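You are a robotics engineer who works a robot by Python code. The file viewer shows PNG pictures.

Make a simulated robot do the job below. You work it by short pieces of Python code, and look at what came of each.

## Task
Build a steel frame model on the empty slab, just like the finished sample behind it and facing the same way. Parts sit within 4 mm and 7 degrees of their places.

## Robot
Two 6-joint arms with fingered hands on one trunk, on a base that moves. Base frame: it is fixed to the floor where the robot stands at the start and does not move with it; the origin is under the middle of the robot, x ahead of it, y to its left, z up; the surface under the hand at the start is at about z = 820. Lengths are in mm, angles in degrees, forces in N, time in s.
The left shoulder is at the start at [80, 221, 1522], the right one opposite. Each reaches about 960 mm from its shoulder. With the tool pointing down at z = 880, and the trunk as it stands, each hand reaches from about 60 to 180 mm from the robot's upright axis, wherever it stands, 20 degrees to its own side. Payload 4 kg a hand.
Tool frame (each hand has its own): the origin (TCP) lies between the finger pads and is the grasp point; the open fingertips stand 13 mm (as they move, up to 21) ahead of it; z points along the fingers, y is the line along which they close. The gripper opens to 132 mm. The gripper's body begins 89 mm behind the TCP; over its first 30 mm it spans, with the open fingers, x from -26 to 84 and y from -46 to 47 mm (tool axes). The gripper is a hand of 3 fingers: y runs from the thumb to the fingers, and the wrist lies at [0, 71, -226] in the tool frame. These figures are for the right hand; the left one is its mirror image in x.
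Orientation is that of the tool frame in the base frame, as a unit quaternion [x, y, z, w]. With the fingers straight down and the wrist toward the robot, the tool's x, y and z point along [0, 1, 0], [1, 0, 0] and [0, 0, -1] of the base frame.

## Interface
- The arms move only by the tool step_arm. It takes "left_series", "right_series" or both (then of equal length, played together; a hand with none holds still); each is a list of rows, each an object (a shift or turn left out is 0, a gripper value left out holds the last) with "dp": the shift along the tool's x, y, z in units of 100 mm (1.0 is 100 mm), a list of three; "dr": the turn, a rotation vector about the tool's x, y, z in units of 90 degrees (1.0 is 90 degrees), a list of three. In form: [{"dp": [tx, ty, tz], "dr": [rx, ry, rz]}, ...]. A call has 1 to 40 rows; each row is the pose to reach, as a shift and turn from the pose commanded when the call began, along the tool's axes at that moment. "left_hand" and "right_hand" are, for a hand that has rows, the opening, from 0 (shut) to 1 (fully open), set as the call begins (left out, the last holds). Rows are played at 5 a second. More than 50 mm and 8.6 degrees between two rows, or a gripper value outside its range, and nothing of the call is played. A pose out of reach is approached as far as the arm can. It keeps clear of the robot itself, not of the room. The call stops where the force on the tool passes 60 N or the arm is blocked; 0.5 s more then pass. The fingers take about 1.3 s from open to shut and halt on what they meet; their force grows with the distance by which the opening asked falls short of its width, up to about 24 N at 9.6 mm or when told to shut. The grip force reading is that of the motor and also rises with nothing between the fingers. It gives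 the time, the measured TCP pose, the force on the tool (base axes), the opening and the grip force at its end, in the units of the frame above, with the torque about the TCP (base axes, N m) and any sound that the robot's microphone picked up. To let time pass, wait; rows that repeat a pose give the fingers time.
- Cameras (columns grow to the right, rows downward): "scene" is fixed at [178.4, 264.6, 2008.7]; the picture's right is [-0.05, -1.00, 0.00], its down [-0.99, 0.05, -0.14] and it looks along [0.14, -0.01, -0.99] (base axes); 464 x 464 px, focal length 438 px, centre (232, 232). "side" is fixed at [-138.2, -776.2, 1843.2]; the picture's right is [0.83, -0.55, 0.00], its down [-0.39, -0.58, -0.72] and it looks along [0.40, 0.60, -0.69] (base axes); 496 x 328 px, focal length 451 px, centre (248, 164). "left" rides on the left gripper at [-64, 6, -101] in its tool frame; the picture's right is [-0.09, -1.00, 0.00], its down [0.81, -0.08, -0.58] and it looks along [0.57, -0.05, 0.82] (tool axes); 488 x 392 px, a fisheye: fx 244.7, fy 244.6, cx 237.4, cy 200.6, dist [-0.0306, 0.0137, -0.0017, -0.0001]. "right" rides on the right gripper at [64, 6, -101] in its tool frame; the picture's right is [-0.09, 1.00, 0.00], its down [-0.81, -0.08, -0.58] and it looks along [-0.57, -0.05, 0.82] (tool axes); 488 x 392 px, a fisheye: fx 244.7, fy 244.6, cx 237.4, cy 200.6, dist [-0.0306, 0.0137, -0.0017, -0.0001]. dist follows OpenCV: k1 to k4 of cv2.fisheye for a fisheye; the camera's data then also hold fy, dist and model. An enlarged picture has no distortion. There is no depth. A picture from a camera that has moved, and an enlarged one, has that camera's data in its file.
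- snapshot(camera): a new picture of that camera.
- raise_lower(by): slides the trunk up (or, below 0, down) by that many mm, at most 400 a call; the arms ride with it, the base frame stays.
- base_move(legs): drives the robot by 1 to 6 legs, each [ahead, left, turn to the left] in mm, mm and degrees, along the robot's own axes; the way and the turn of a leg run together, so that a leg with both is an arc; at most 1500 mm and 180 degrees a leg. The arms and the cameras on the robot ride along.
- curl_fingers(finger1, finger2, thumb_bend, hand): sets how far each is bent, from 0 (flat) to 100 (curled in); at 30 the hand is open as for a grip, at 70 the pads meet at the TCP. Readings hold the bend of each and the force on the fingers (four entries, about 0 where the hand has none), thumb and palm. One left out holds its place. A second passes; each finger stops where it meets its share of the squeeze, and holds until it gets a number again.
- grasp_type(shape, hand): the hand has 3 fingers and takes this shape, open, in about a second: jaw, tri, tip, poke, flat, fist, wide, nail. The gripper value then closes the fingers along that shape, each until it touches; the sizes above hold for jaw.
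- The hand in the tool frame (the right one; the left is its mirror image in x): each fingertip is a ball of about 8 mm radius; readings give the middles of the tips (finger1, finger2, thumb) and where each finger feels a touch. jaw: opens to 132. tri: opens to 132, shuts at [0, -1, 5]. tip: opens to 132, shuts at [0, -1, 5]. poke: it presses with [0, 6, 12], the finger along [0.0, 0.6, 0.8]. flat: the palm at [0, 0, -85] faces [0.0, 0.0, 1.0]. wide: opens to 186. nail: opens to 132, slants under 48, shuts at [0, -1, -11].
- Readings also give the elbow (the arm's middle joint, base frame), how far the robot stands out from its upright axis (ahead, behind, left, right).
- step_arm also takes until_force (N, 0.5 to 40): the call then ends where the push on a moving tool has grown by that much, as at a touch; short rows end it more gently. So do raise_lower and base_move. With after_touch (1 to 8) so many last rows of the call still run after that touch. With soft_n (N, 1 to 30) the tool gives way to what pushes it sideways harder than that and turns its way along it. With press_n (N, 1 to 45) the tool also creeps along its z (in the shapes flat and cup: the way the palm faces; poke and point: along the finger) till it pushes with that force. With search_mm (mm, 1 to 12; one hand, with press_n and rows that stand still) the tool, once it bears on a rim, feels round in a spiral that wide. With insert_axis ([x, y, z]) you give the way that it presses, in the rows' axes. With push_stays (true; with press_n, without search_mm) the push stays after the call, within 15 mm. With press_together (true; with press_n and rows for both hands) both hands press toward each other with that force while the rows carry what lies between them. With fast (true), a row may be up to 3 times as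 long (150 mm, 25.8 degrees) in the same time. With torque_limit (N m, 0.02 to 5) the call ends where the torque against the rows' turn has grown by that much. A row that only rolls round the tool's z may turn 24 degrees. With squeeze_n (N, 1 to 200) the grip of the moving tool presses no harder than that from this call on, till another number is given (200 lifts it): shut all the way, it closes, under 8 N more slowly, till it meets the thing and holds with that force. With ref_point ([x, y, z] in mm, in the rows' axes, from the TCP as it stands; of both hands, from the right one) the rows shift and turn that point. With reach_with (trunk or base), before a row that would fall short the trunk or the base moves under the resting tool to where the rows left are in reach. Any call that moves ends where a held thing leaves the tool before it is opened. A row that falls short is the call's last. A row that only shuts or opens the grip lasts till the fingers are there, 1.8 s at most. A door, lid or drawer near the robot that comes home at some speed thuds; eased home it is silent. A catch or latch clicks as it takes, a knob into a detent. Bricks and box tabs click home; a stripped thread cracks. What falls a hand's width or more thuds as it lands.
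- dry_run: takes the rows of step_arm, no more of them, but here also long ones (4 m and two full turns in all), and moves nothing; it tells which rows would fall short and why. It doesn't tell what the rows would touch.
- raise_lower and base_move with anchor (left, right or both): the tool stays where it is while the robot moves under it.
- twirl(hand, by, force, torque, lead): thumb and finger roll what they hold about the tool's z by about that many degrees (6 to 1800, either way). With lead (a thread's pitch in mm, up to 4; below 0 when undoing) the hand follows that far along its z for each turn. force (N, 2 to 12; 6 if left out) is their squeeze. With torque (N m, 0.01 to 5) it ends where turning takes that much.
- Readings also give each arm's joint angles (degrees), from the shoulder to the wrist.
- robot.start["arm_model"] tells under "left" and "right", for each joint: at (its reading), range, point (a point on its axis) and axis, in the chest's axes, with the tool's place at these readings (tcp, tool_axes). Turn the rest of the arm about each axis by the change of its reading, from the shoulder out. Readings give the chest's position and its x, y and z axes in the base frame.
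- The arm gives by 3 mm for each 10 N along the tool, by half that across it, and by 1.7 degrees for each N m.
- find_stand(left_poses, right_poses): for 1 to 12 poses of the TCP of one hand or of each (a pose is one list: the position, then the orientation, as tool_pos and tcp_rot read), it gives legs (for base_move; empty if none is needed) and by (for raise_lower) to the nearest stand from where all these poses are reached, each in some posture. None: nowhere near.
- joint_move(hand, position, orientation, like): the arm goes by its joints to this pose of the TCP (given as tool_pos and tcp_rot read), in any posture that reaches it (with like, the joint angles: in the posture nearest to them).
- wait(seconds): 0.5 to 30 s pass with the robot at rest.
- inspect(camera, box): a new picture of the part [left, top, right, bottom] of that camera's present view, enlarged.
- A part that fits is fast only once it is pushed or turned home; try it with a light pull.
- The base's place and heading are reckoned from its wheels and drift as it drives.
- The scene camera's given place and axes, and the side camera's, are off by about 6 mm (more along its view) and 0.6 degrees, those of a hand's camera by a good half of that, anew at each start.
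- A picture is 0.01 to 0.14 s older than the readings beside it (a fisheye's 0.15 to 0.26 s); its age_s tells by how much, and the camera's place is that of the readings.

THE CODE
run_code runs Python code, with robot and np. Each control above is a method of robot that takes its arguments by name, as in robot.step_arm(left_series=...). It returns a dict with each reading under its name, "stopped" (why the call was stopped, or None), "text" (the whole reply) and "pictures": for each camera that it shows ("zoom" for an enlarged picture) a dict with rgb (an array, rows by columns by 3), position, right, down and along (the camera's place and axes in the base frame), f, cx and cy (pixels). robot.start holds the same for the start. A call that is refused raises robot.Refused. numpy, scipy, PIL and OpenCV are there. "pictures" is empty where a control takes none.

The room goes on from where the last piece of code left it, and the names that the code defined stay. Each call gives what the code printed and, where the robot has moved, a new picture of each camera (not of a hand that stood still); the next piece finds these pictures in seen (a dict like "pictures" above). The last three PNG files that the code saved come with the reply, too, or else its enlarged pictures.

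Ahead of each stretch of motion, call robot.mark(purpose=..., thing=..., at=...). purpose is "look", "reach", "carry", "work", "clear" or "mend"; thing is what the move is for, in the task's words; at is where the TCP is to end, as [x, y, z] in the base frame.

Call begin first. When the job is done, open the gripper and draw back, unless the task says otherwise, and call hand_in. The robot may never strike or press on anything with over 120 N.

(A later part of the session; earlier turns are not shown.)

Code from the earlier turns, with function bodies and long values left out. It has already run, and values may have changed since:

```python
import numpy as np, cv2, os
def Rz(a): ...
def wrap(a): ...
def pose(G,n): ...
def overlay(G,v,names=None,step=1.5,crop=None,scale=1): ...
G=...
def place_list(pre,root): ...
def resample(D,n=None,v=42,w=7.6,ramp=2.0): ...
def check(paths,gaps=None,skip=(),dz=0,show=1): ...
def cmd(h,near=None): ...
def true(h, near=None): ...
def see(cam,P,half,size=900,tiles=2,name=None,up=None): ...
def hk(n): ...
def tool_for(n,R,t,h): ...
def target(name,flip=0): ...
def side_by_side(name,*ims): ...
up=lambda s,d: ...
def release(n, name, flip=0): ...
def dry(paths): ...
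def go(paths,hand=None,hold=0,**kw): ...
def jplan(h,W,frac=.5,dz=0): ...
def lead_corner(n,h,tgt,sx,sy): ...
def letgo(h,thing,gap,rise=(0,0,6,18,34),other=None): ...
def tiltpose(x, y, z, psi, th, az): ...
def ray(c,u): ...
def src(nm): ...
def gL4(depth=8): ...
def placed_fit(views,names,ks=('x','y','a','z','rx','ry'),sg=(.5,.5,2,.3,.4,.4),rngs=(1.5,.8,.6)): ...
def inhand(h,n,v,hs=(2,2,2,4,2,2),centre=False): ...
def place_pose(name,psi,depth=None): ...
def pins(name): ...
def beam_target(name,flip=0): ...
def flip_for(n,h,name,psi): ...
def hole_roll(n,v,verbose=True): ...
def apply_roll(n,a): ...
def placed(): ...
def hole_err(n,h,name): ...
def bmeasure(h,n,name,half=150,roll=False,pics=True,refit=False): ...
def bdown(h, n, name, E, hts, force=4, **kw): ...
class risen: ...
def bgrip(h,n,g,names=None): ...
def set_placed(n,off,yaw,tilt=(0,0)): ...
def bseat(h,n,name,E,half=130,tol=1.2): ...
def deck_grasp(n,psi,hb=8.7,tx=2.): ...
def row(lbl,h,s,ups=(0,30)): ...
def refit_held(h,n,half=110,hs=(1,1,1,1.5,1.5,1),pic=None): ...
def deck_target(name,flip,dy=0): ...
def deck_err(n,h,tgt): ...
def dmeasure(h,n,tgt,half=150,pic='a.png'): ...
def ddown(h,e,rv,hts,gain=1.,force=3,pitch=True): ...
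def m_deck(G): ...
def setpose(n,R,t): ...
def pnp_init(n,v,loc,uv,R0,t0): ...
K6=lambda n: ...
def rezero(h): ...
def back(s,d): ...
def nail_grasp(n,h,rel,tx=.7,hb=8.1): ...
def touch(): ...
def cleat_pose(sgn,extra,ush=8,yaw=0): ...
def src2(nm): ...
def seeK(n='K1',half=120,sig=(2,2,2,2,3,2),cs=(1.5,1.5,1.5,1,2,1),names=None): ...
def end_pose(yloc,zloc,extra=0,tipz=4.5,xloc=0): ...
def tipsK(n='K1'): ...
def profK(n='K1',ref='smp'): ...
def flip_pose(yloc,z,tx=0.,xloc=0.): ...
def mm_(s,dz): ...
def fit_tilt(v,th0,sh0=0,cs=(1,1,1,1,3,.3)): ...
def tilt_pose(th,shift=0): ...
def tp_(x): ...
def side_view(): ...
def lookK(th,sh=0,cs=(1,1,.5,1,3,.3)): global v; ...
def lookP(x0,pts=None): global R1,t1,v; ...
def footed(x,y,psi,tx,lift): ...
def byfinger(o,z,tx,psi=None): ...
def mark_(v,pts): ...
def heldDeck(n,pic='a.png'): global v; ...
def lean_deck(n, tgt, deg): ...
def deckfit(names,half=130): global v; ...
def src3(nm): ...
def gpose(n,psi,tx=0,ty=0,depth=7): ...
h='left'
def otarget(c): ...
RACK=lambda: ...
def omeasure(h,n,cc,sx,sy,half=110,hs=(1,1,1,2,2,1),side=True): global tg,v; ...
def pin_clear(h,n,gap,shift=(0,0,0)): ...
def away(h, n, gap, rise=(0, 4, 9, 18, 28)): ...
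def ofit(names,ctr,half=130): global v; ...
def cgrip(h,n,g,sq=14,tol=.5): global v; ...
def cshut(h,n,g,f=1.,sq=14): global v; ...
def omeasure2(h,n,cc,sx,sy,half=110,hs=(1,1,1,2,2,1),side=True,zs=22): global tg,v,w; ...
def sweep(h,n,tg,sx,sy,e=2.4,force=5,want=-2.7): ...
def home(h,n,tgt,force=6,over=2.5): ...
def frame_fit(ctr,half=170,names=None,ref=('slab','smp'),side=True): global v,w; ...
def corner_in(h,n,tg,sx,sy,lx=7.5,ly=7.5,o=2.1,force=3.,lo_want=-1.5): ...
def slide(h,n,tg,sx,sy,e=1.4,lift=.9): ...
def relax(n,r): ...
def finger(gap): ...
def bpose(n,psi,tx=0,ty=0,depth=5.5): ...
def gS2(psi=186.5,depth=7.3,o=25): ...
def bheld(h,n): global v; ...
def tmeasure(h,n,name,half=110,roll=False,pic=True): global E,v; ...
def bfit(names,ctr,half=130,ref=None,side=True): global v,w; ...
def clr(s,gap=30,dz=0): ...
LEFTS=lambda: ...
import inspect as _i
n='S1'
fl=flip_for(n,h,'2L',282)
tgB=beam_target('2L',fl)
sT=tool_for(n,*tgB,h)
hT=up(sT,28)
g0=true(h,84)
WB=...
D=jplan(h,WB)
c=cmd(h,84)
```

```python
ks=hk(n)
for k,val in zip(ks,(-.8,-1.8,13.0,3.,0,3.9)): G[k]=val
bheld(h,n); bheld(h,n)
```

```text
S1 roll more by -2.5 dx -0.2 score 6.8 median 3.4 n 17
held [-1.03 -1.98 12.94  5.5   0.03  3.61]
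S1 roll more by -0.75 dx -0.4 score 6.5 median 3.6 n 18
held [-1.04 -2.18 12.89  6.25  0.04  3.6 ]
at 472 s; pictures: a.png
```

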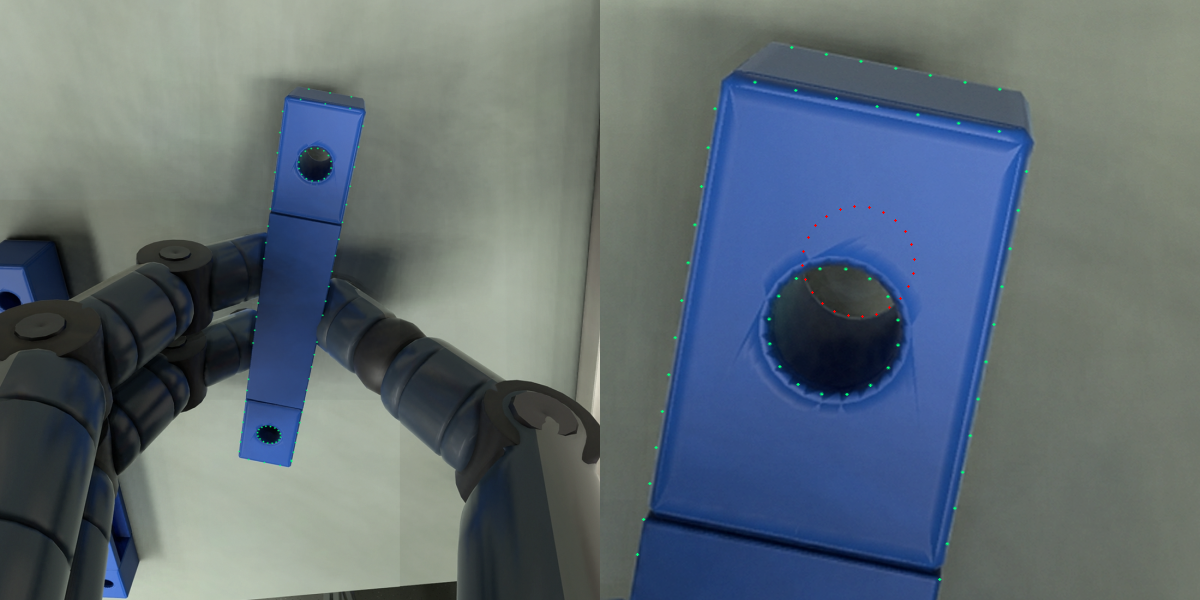

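```python
fl=flip_for(n,h,'2L',282); tgB=beam_target('2L',fl); sT=tool_for(n,*tgB,h); sT[3]=-78+wrap(sT[3]+78); hT=up(sT,28); print(fl,sT)
g0=true(h,84); c0=cmd(h,84); print(g0,c0)
WB=[g0,tiltpose(290,480,878,66,10,55),tiltpose(275,520,905,30,18,57),tiltpose(262,530,962,-30,12,58),np.array([268,480,1070,-74,2,3.]),np.array([282,370,1102,-77,5,0.]),up(hT,10),hT]
D=jplan(h,WB); P=resample(D,ramp=2.5); print(len(P))
check({h:P},{h:9},skip=[n],show=1)
o1=np.array([2,-.5,4,-.2,-.2,0]); o0=c0-g0
Pc=np.array([p+o0+(o1-o0)*(i+1)/len(P) for i,p in enumerate(P)])
print(dry({h:Pc})); print(np.round(P,1))
```

```text
180 [ 283.57  317.32 1048.32  -75.67    6.25   -0.24]
[295.11 448.47 853.46  84.29   2.08   0.1 ] [299.59 448.02 856.37  84.05   2.06   0.14]
28
 0 | l [295 451 855  83   3   0] q[  53    1   74   19 -107   31] m  8   22 table held   21 table | arms 302
 1 | l [294 459 860  79   5  -1] q[  53    1   75   16 -108   26] m  7   27 table held   26 table | arms 302
 2 | l [292 470 868  73   7  -2] q[  53    0   78   12 -108   20] m  7   34 table held   33 L2 | arms 302
 3 | l [290 481 875  66  10  -2] q[  53   -1   80    8 -108   13] m  7   34 L2 held   27 L2 | arms 302
 4 | l [288 490 881  59  13  -1] q[  53   -1   82    3 -108    6] m  7   36 L2 held   31 L2 | arms 302
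 5 | l [286 499 887  52  15   1] q[  53   -2   84   -2 -107   -1] m  8   40 L2 held   36 L2 | arms 302
 6 | l [283 507 892  44  16   3] q[  52   -3   86   -6 -106   -7] m  9   45 L2 held   42 L2 | arms 302
 7 | l [282 513 898  36  17   5] q[  52   -3   87  -11 -105  -14] m 10   47 L2 held   47 L2 | arms 302
 8 | l [281 518 904  29  17   7] q[  51   -4   89  -15 -104  -20] m 11   52 L2 held   53 L2 | arms 302
 9 | l [281 521 911  21  17   9] q[  51   -5   90  -18 -103  -27] m 12   58 L2 held   58 L2 | arms 302
10 | l [281 524 917  13  16  11] q[  50   -5   92  -22 -101  -33] m 14   64 L2 held   64 L2 | arms 302
11 | l [280 525 924   6  14  12] q[ 50  -6  93 -25 -99 -40] m 16   71 L2 held   69 L2 | arms 302
12 | l [279 526 930  -1  13  13] q[ 49  -7  95 -28 -98 -46] m 17   74 p_oFL held   75 L2 | arms 302
13 | l [278 526 937  -9  11  13] q[ 49  -7  97 -31 -96 -53] m 19   76 p_oFL held   82 L2 | arms 302
14 | l [276 526 946 -16   8  13] q[ 48  -8  98 -34 -95 -60] m 20   79 p_oFL held   90 L2 | arms 302
15 | l [275 524 956 -23   6  13] q[ 48  -9 101 -35 -93 -67] m 19   83 p_oFL held  101 L2 | arms 302
16 | l [274 521 967 -30   5  11] q[ 47  -9 103 -37 -92 -74] m 19   88 p_oFL held  113 L2 | arms 302
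17 | l [273 516 980 -37   3  10] q[ 47 -10 106 -38 -91 -82] m 18   95 p_oFL held  121 s_kM | arms 301
18 | l [272 510 995 -44   3   8] q[ 46 -11 109 -37 -90 -90] m 17  103 p_oFL held  123 s_kM | arms 301
19 | l [ 273  503 1012  -51    3    7] q[ 46 -12 113 -36 -90 -98] m 16  112 p_oFL held  120 s_2F | arms 301
20 | l [ 273  494 1030  -58    3    6] q[  46  -13  117  -35  -89 -106] m 15  108 p_oBL held  119 s_2F | arms 300
21 | l [ 274  480 1049  -65    3    4] q[  44  -14  121  -33  -90 -113] m 14  102 p_oBL held  120 s_2F | arms 300
22 | l [ 277  457 1071  -72    3    3] q[  41  -15  126  -33  -92 -119] m 13   91 p_oBL held  118 p_oFL | arms 299
23 | l [ 282  419 1087  -76    4    1] q[  34  -17  131  -33  -97 -119] m 11   67 p_oBL held   83 p_oBL | arms 299
24 | l [ 284  380 1095  -77    5    0] q[  27  -19  134  -35 -102 -115] m  9   49 p_oBL held   48 p_oBL | arms 299
25 | l [ 285  341 1093  -76    6    0] q[  19  -21  135  -36 -107 -108] m  7   39 p_oBL held   25 p_oBL | arms 300
26 | l [ 284  319 1084  -76    6    0] q[  14  -22  134  -36 -108 -103] m  6   33 p_oBL held   16 p_oBL | arms 301
27 | l [ 284  317 1076  -76    6    0] q[  14  -23  133  -36 -107 -101] m  5   28 p_oBL held    8 p_oBL | arms 301
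{'left m': (5.1, 27), 'left': (22.4, 'table', 0), 'arms': (299, 22)}
['every row is in reach']
True
[[ 294.9  451.1  854.9   83.     2.7   -0.2]
 [ 294.1  458.7  859.7   79.1    4.5   -1. ]
 [ 292.5  469.9  867.9   72.8    7.3   -1.7]
 [ 290.5  480.5  875.    65.9   10.2   -1.5]
 [ 288.2  490.2  881.1   58.9   12.7   -0.5]
 [ 285.7  498.9  886.7   51.6   14.7    1.2]
 [ 283.2  506.7  892.3   44.    16.     3.3]
 [ 281.8  512.9  898.1   36.4   16.8    5.4]
 [ 281.3  517.6  904.3   28.7   17.     7.4]
 [ 281.1  521.1  910.6   21.    16.6    9.1]
 [ 280.8  523.5  917.    13.4   15.8   10.7]
 [ 280.1  525.1  923.5    5.9   14.5   12. ]
 [ 279.   526.2  930.1   -1.4   12.7   12.9]
 [ 277.5  526.4  937.4   -8.6   10.6   13.4]
 [ 276.1  525.7  945.8  -15.6    8.4   13.2]
 [ 274.8  523.8  955.6  -22.6    6.4   12.6]
 [ 273.6  520.7  967.   -29.6    4.7   11.5]
 [ 272.8  516.3  980.1  -36.6    3.4   10. ]
 [ 272.4  510.5  995.   -43.7    2.7    8.4]
 [ 272.7  503.1 1011.7  -50.8    2.6    6.9]
 [ 273.4  493.6 1029.8  -58.     2.8    5.6]
 [ 274.3  480.3 1049.2  -65.2    2.8    4.3]
 [ 276.8  456.5 1070.6  -72.3    3.     2.7]
 [ 281.6  419.5 1086.6  -75.8    3.8    1.4]
 [ 284.2  379.7 1095.1  -76.5    4.9    0.5]
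 [ 284.6  341.4 1093.5  -76.3    5.9   -0.1]
 [ 283.8  318.9 1084.   -75.7    6.2   -0.2]
 [ 283.6  317.3 1076.3  -75.7    6.2   -0.2]]
at 472 s; pictures: scene, side
```

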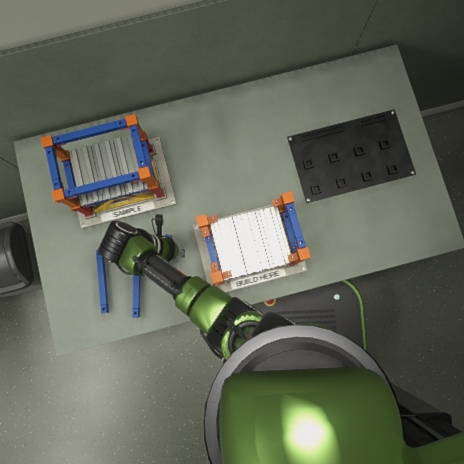

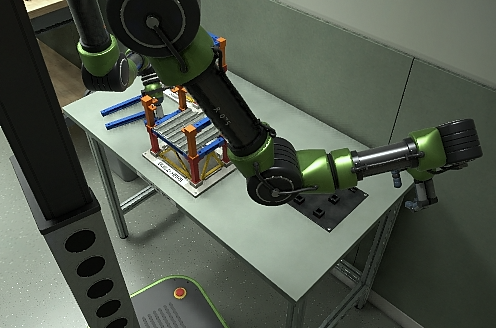

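```python
r=go({h:Pc},hold=2); name='2L'
E=tmeasure(h,n,name)
```

```text
t478.3 left [ 281.54  316.05 1079.01  -75.65    6.09   -0.2 ] F [-0.3, -1.0, -0.1] M [0.04, 0.0, -0.01] gap 8.7 ff [9.1, 8.7, 0.0, 0.0, 15.7, 0.0] tips [[-11.6, 8.0, 5.0], [11.3, 10.5, 5.7], [-0.4, -12.5, 3.5]] q [13.6, -23.6, 0.0, 134.0, -35.8, -107.4, -101.3] chest [2.2, -1.2, 1585.2]
fit n 1551 median |e| mm 0.122
left true [ 281.44  315.99 1078.41  -75.66    5.84   -0.18] corr [-0.04 -0.48 -0.6   0.25  0.04 -0.01] read-true [-0.74  1.11  0.19] cmd-true [ 4.13  0.82  1.91 -0.21  0.21 -0.06]
p_oFL moved in my model by [ 0.03 -0.09  0.12]
p_oBL moved in my model by [-1.46  0.88 -0.34]
held [-0.95 -2.21 12.79  6.25  0.27  3.3 ]
hole bottoms vs pins (slab axes, height over the seat) [-2.29 -0.9  30.03] [-1.02 -1.81 30.36] lean [-0.25 -0.41]
at 478 s; pictures: scene, left, side, a.png
```

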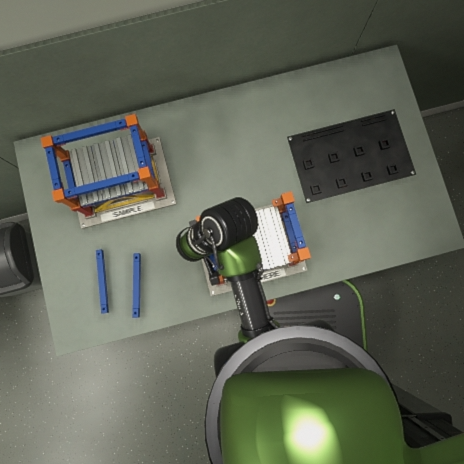

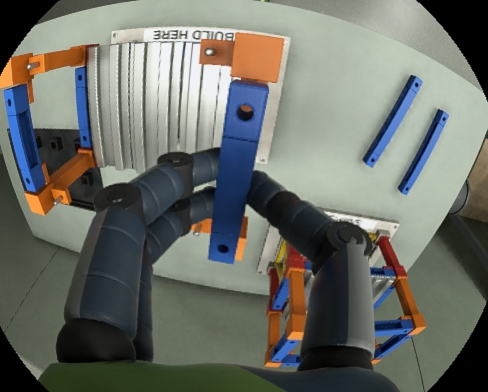

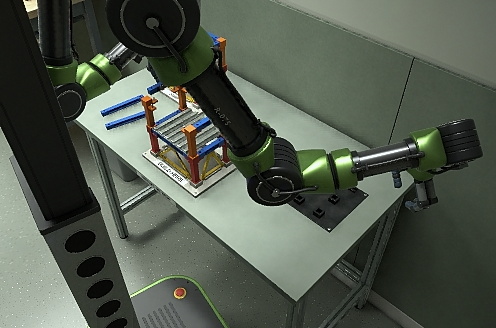

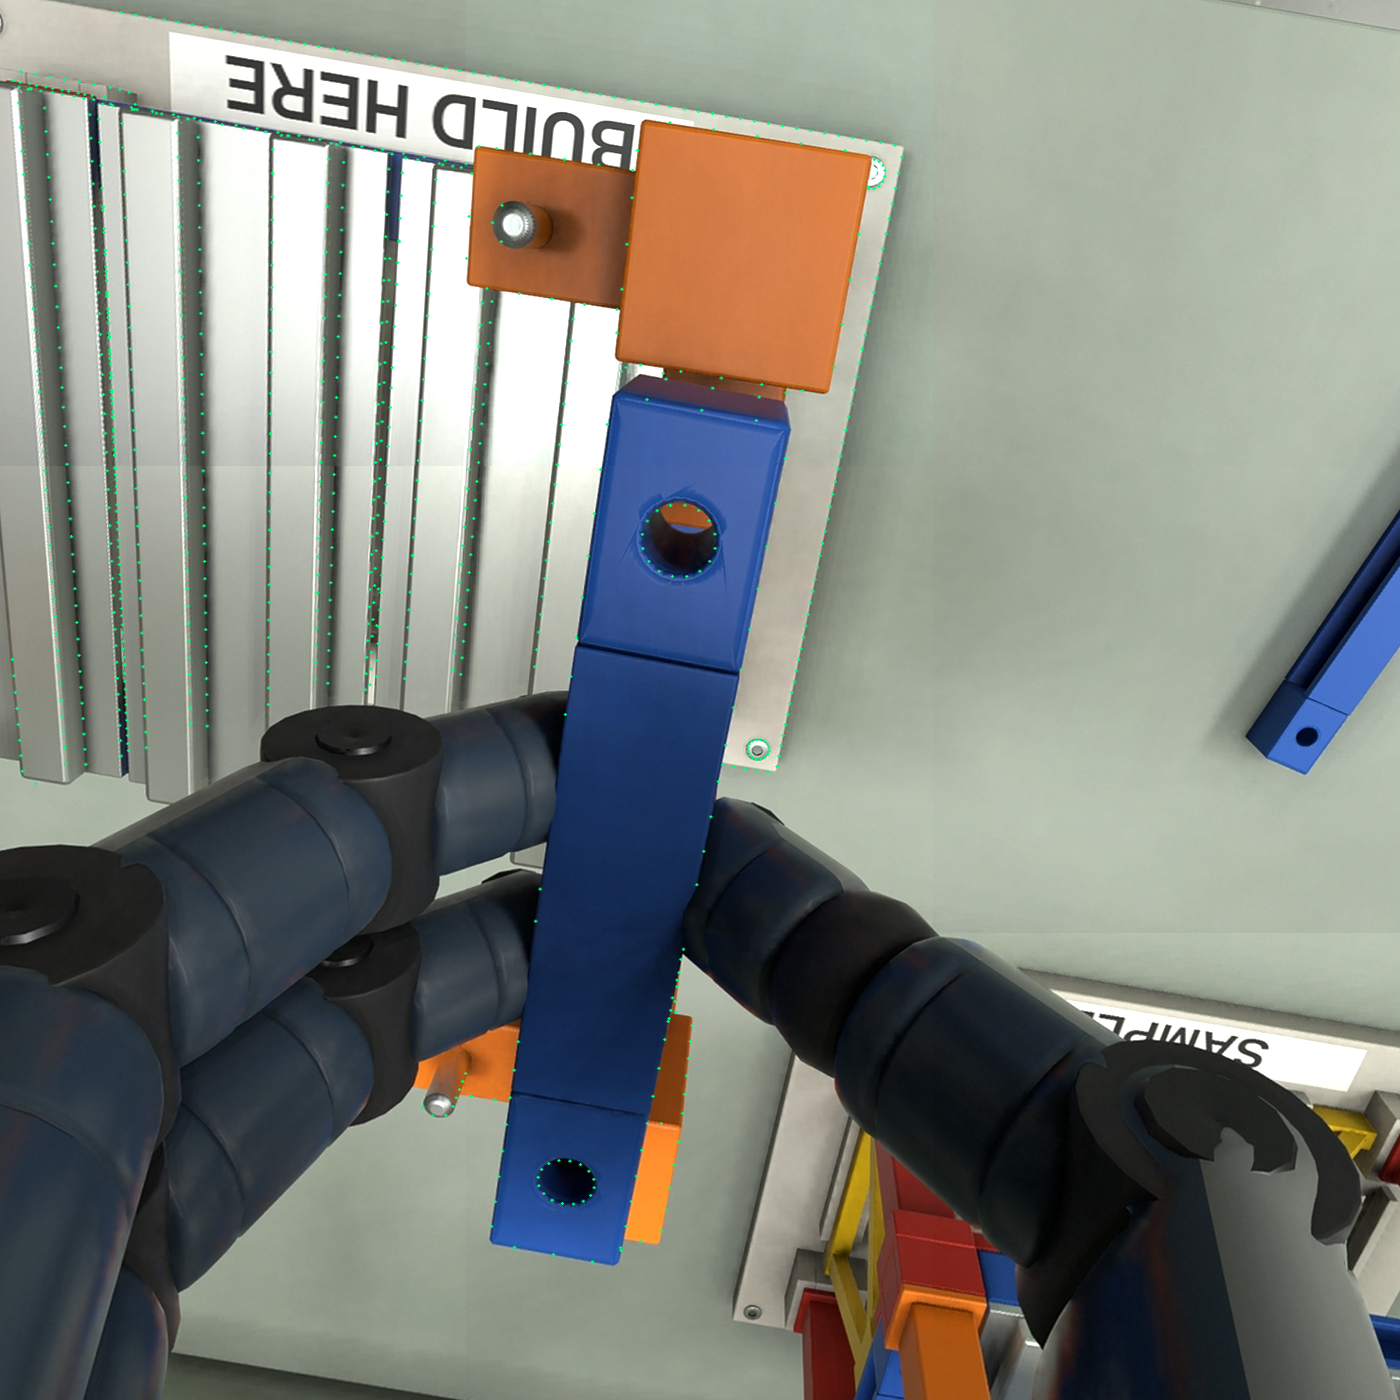

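```python
A=Rz(G['slab.a'])
for c_ in ['oFL','oBL','oFR','oBR']:
    print(c_,np.round(A.T@(pose(G,'p_'+c_)[1]-target(c_)[1]),2),round(wrap(G['p_'+c_+'.a']-place_list('','slab')[c_][3]),2))
pin=pins('2B'); print(pins('2L'),pin)
w1=see(h,pose(G,'p_oBL')[1]+[0,-8,95],32,900,1); w2=see('side',pose(G,'p_oBL')[1]+[0,0,95],40,900,1)
side_by_side('a.png',overlay(G,w1,['p_oBL'],step=1.5),overlay(G,w2,['p_oBL','p_oFL'],step=3))
```

```text
oFL [-0.59 -0.6   0.13] 0.53
oBL [-1.49 -0.66  0.15] 0.4
oFR [-0.72 -0.3   0.15] -0.43
oBR [ 0.44 -0.33  0.15] 0.77
[[ 244.08  310.52 1043.21]
 [ 319.09  326.06 1043.22]] [[ 350.14  306.4  1043.15]
 [ 383.16  163.34 1043.21]]
at 478 s; pictures: a.png
```

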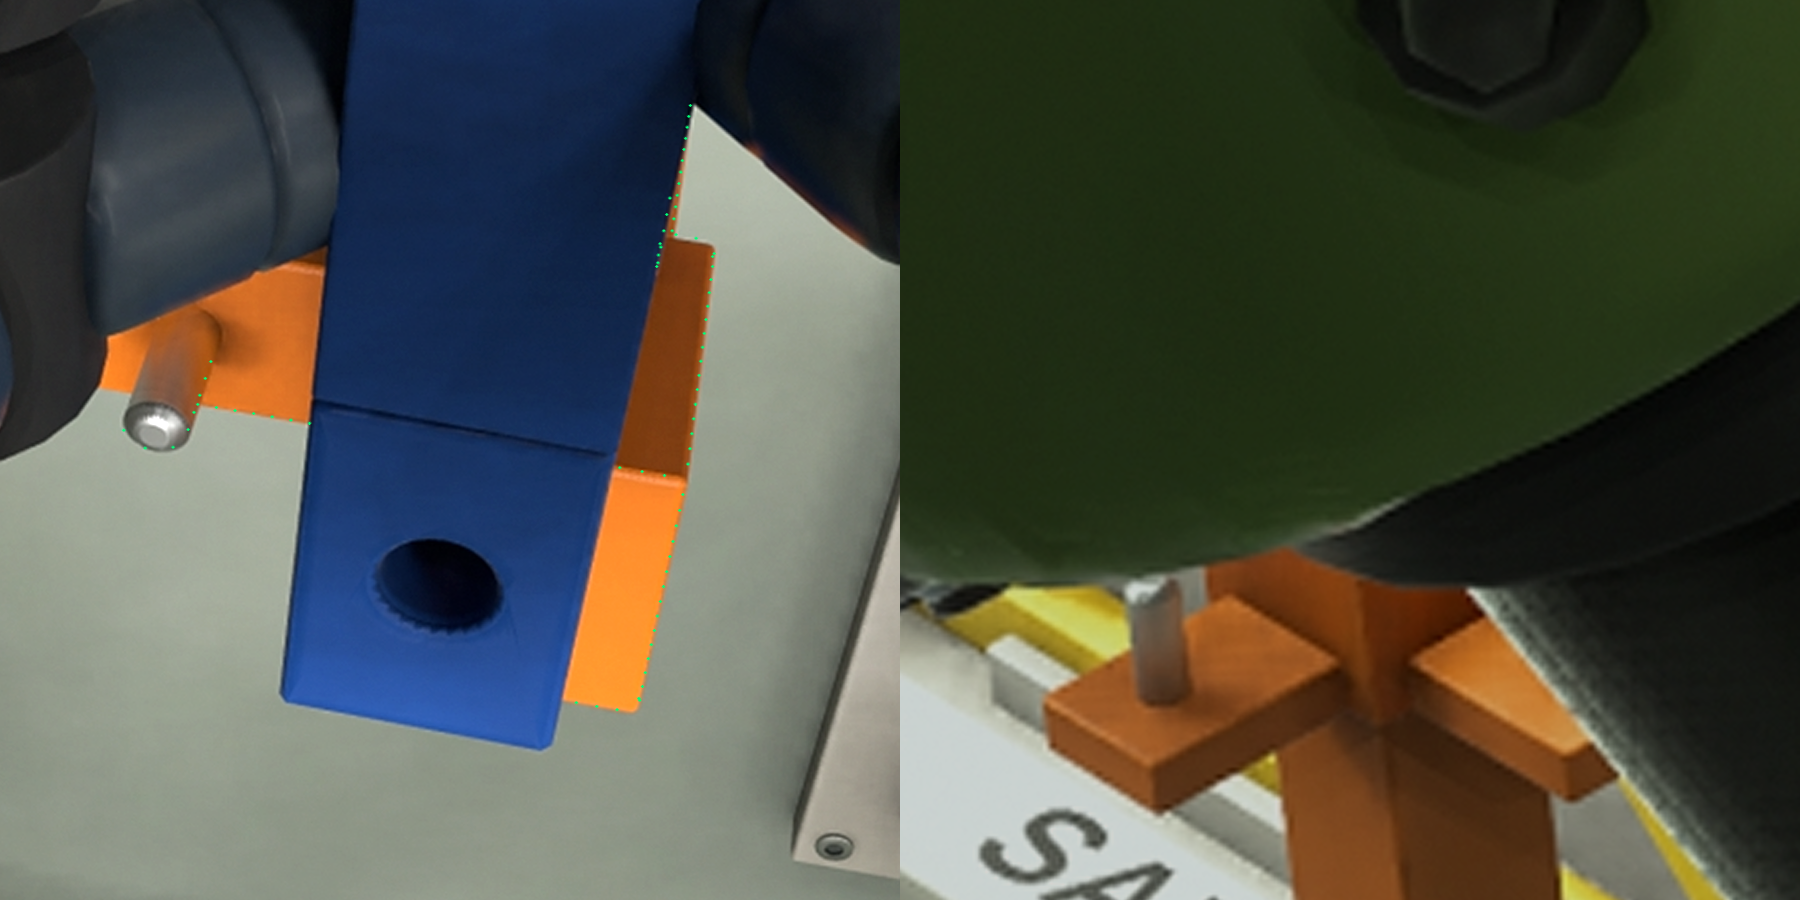

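```python
r=bdown(h,n,name,E,[27,22,18,15.5],force=3)
E=tmeasure(h,n,name)
```

```text
shift [1.33 1.67] yaw 0.65
t479.5 left [ 282.63  320.   1063.54  -75.03    6.29   -0.37] F [-0.1, -0.4, -0.6] M [0.01, 0.01, 0.02] gap 8.6 ff [8.5, 8.0, 0.1, 0.0, 15.3, 0.0] tips [[-11.6, 8.0, 5.0], [12.0, 10.5, 4.1], [-0.4, -12.5, 3.5]] q [14.6, -23.6, 0.0, 131.5, -35.2, -105.2, -100.2] chest [1.8, 0.1, 1584.3]
fit n 1616 median |e| mm 0.116
left true [ 282.98  318.81 1064.2   -75.16    6.13   -0.4 ] corr [ 0.45 -1.3   0.71  0.15  0.07 -0.14] read-true [-0.08  0.59 -1.1 ] cmd-true [ 3.92 -0.32  1.43 -0.06 -0.08  0.16]
p_oFL moved in my model by [ 0.03 -0.02 -0.01]
p_oBL moved in my model by [-0.06  0.08  0.05]
held [-0.95 -2.61 12.78  6.25  0.49  3.27]
hole bottoms vs pins (slab axes, height over the seat) [-0.29  1.53 15.77] [ 1.06  1.22 16.13] lean [-0.26 -0.12]
at 480 s; pictures: scene, left, side, a.png
```

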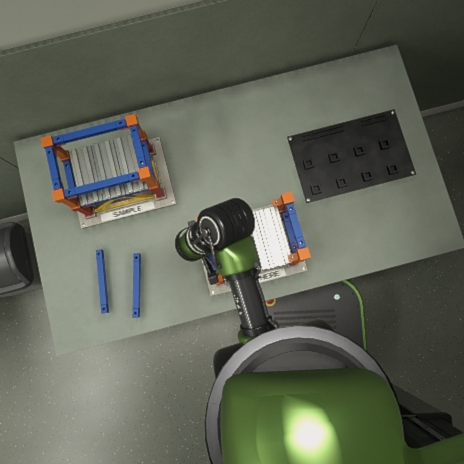

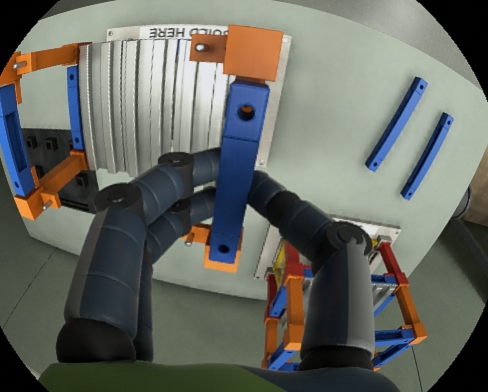

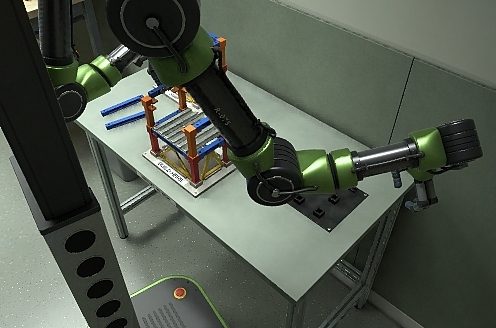

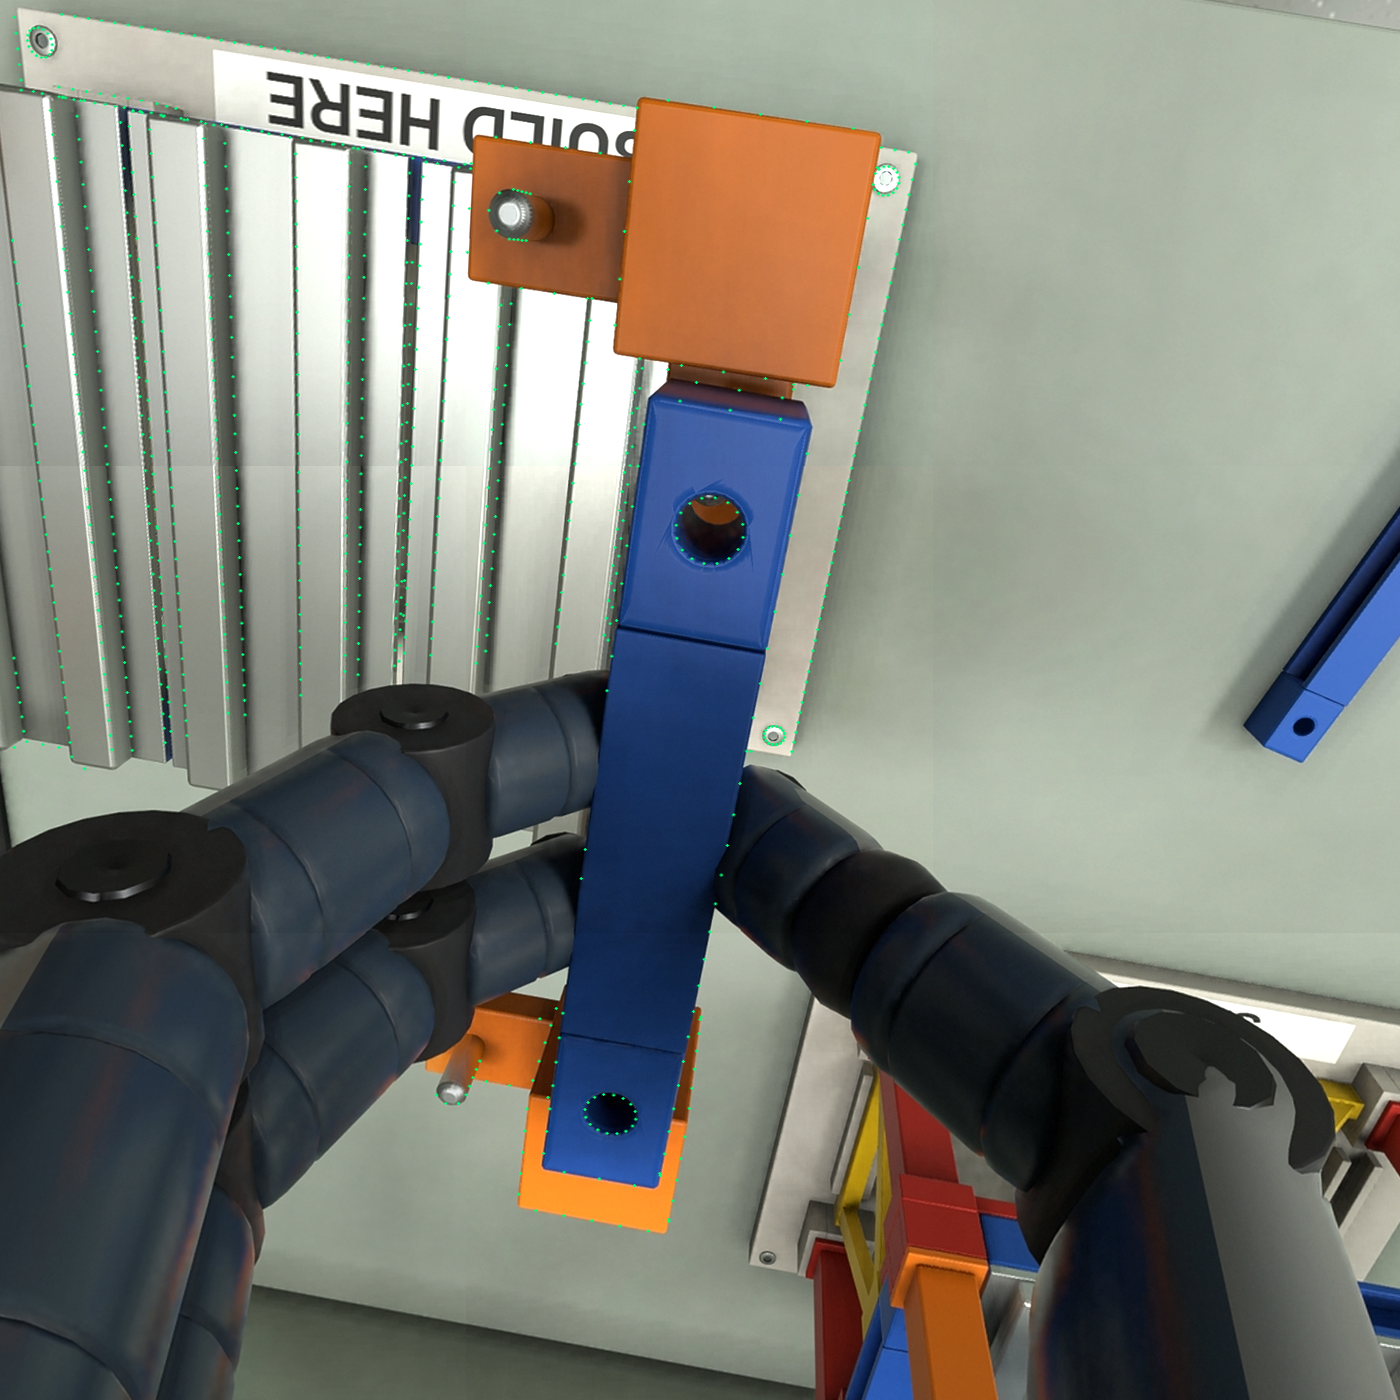

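```python
r=bdown(h,n,name,E,[14,10,5,0,-1.5],force=4); print(r['stopped'])
E=tmeasure(h,n,name)
```

```text
shift [-0.08 -1.43] yaw 0.21
t481.2 left [ 283.61  318.75 1049.33  -74.59    6.15   -0.46] F [-0.4, 0.5, 1.4] M [0.01, 0.05, 0.01] gap 8.6 ff [10.6, 8.2, 0.1, 0.0, 16.9, 0.1] tips [[-11.6, 8.0, 5.0], [12.0, 10.5, 4.1], [-0.4, -12.5, 3.5]] q [14.2, -24.0, 0.0, 129.3, -35.0, -103.7, -98.1] chest [1.9, 0.0, 1584.3]
  >> stopped in row 5 (left hand): the force on the tool changed by as much as was asked; the commanded pose now lies on the row's line, as far along as the tool got []
stopped in row 5 (left hand): the force on the tool changed by as much as was asked; the commanded pose now lies on the row's line, as far along as the tool got
fit n 1588 median |e| mm 0.126
left true [ 282.67  317.74 1048.6   -74.66    5.99   -0.48] corr [-0.86 -1.2  -0.7   0.16  0.05 -0.08] read-true [-0.07 -0.14  0.2 ] cmd-true [ 4.14 -0.68  1.47 -0.34  0.06  0.24]
p_oFL moved in my model by [ 0.02  0.15 -0.04]
p_oBL moved in my model by [-0.23 -0.04  0.32]
held [-0.74 -2.6  13.    6.25  0.07  3.43]
hole bottoms vs pins (slab axes, height over the seat) [-0.69  0.22  0.28] [ 0.94  0.6  -0.03] lean [ 0.22 -0.24]
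at 481 s; pictures: scene, left, side, a.png
```

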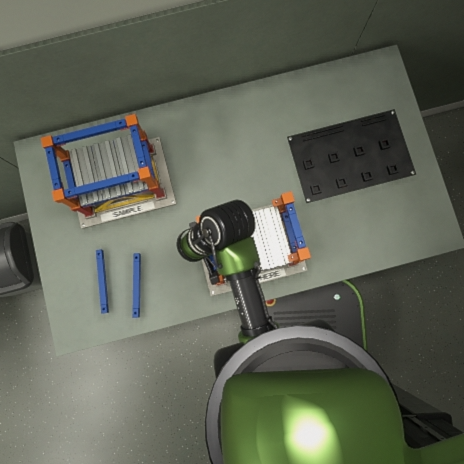

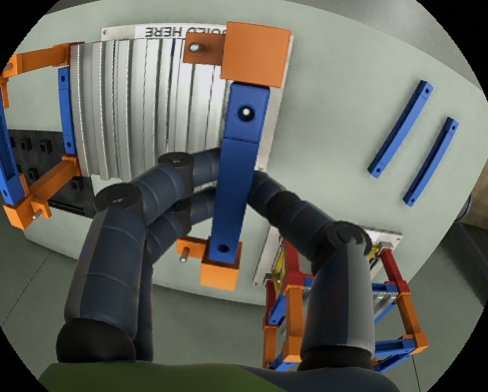

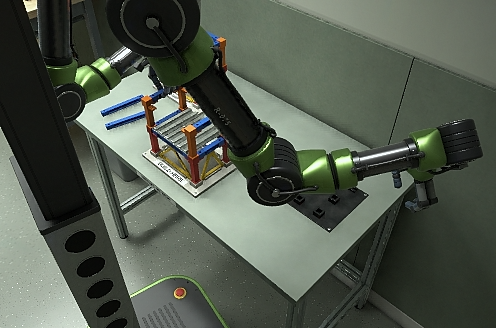

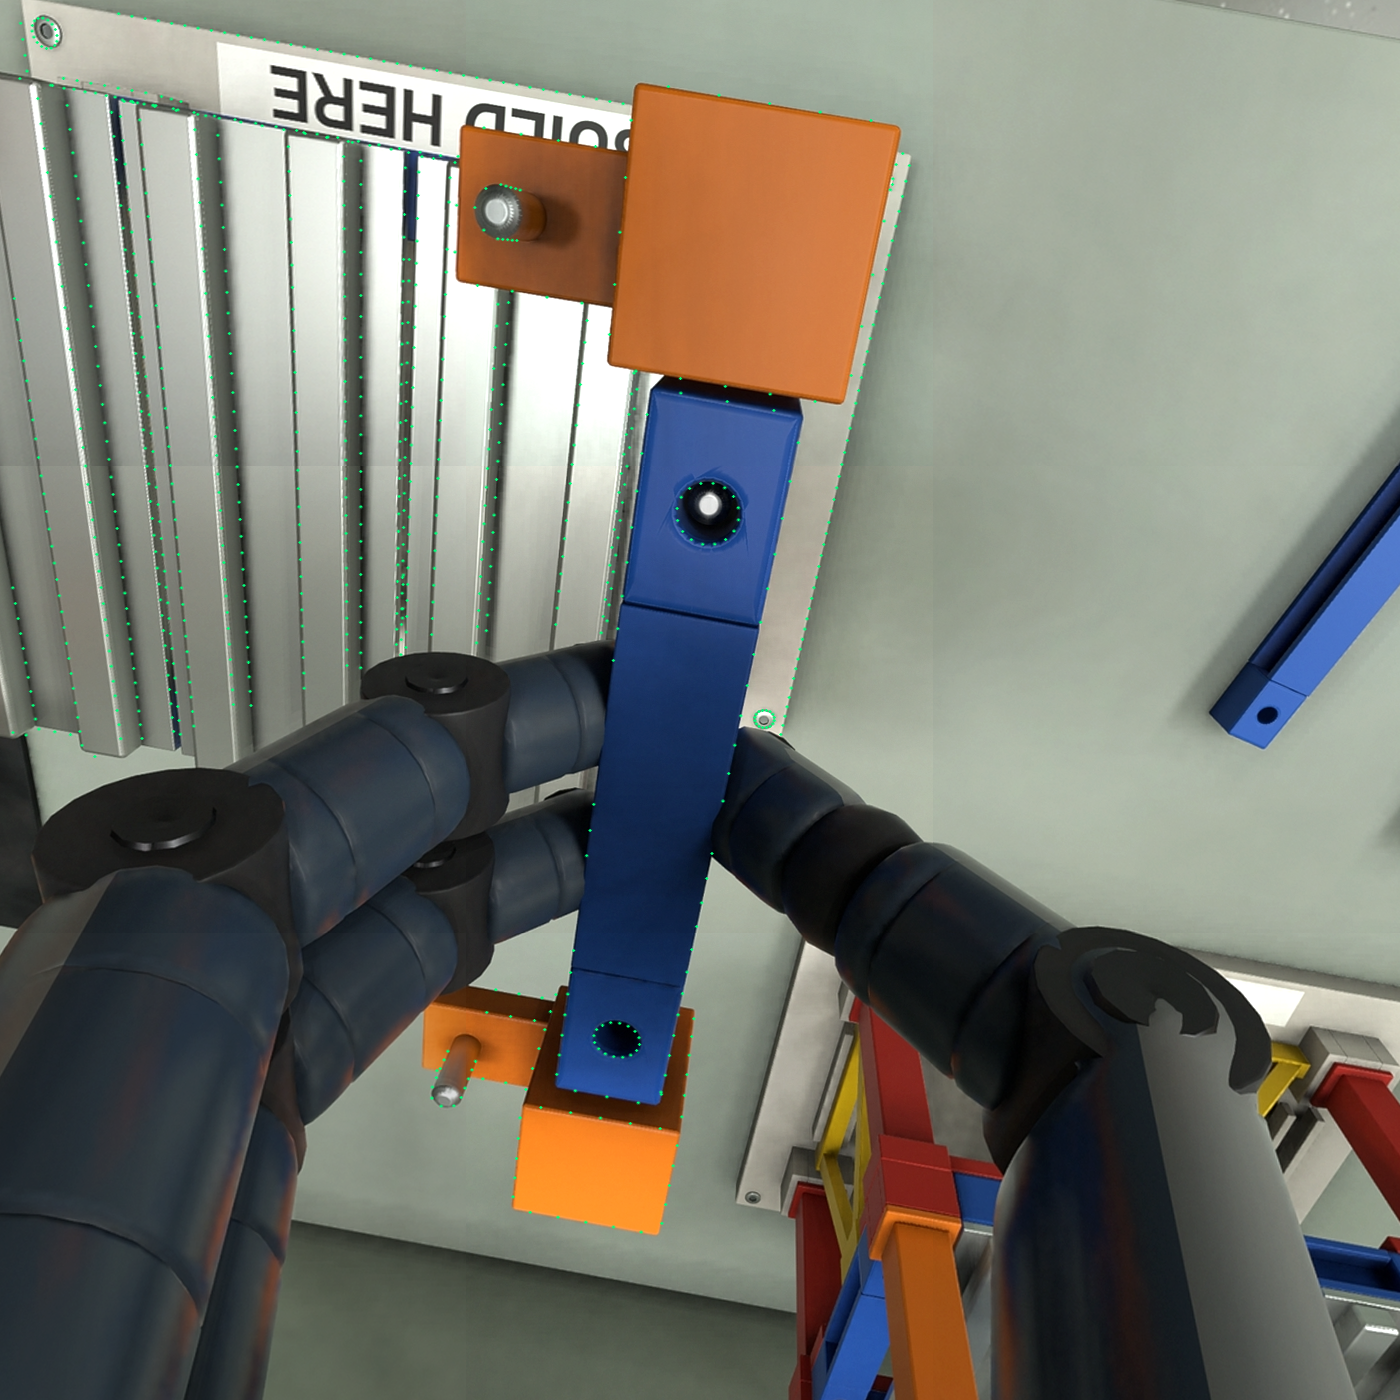

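```python
release(n,name,fl); r=letgo(h,'top left beam',30,rise=(0,0,0,6,18,36)); print(r['stopped'])
bfit(['p_2L'],target('2L')[1]+[0,0,-15])
```

```text
t483.8 left [ 284.25  318.01 1085.33  -74.62    6.22   -0.28] F [-0.3, -1.0, -0.1] M [0.01, 0.03, 0.01] gap 30.0 ff [0.0, 0.0, 0.0, 0.0, 0.0, 0.0] tips [[-12.7, 23.4, 5.0], [11.9, 23.2, 5.4], [-0.1, -23.7, 3.8]] q [14.1, -22.6, 0.0, 134.5, -36.1, -108.9, -101.9] chest [1.9, 0.0, 1584.3]
None
fit n 1964 median |e| mm 0.129
left true [ 284.    317.52 1082.6   -74.71    6.09   -0.31] corr [-0.17 -0.59 -2.69  0.11  0.06 -0.09] read-true [0.6  1.58 3.2 ] cmd-true [ 2.81 -0.45  3.46 -0.3  -0.05  0.07]
p_2L off [-1.3  -1.46  0.5 ] yaw -0.50 pitch -0.58
at 484 s; pictures: scene, left, side, a.png, b.png
```

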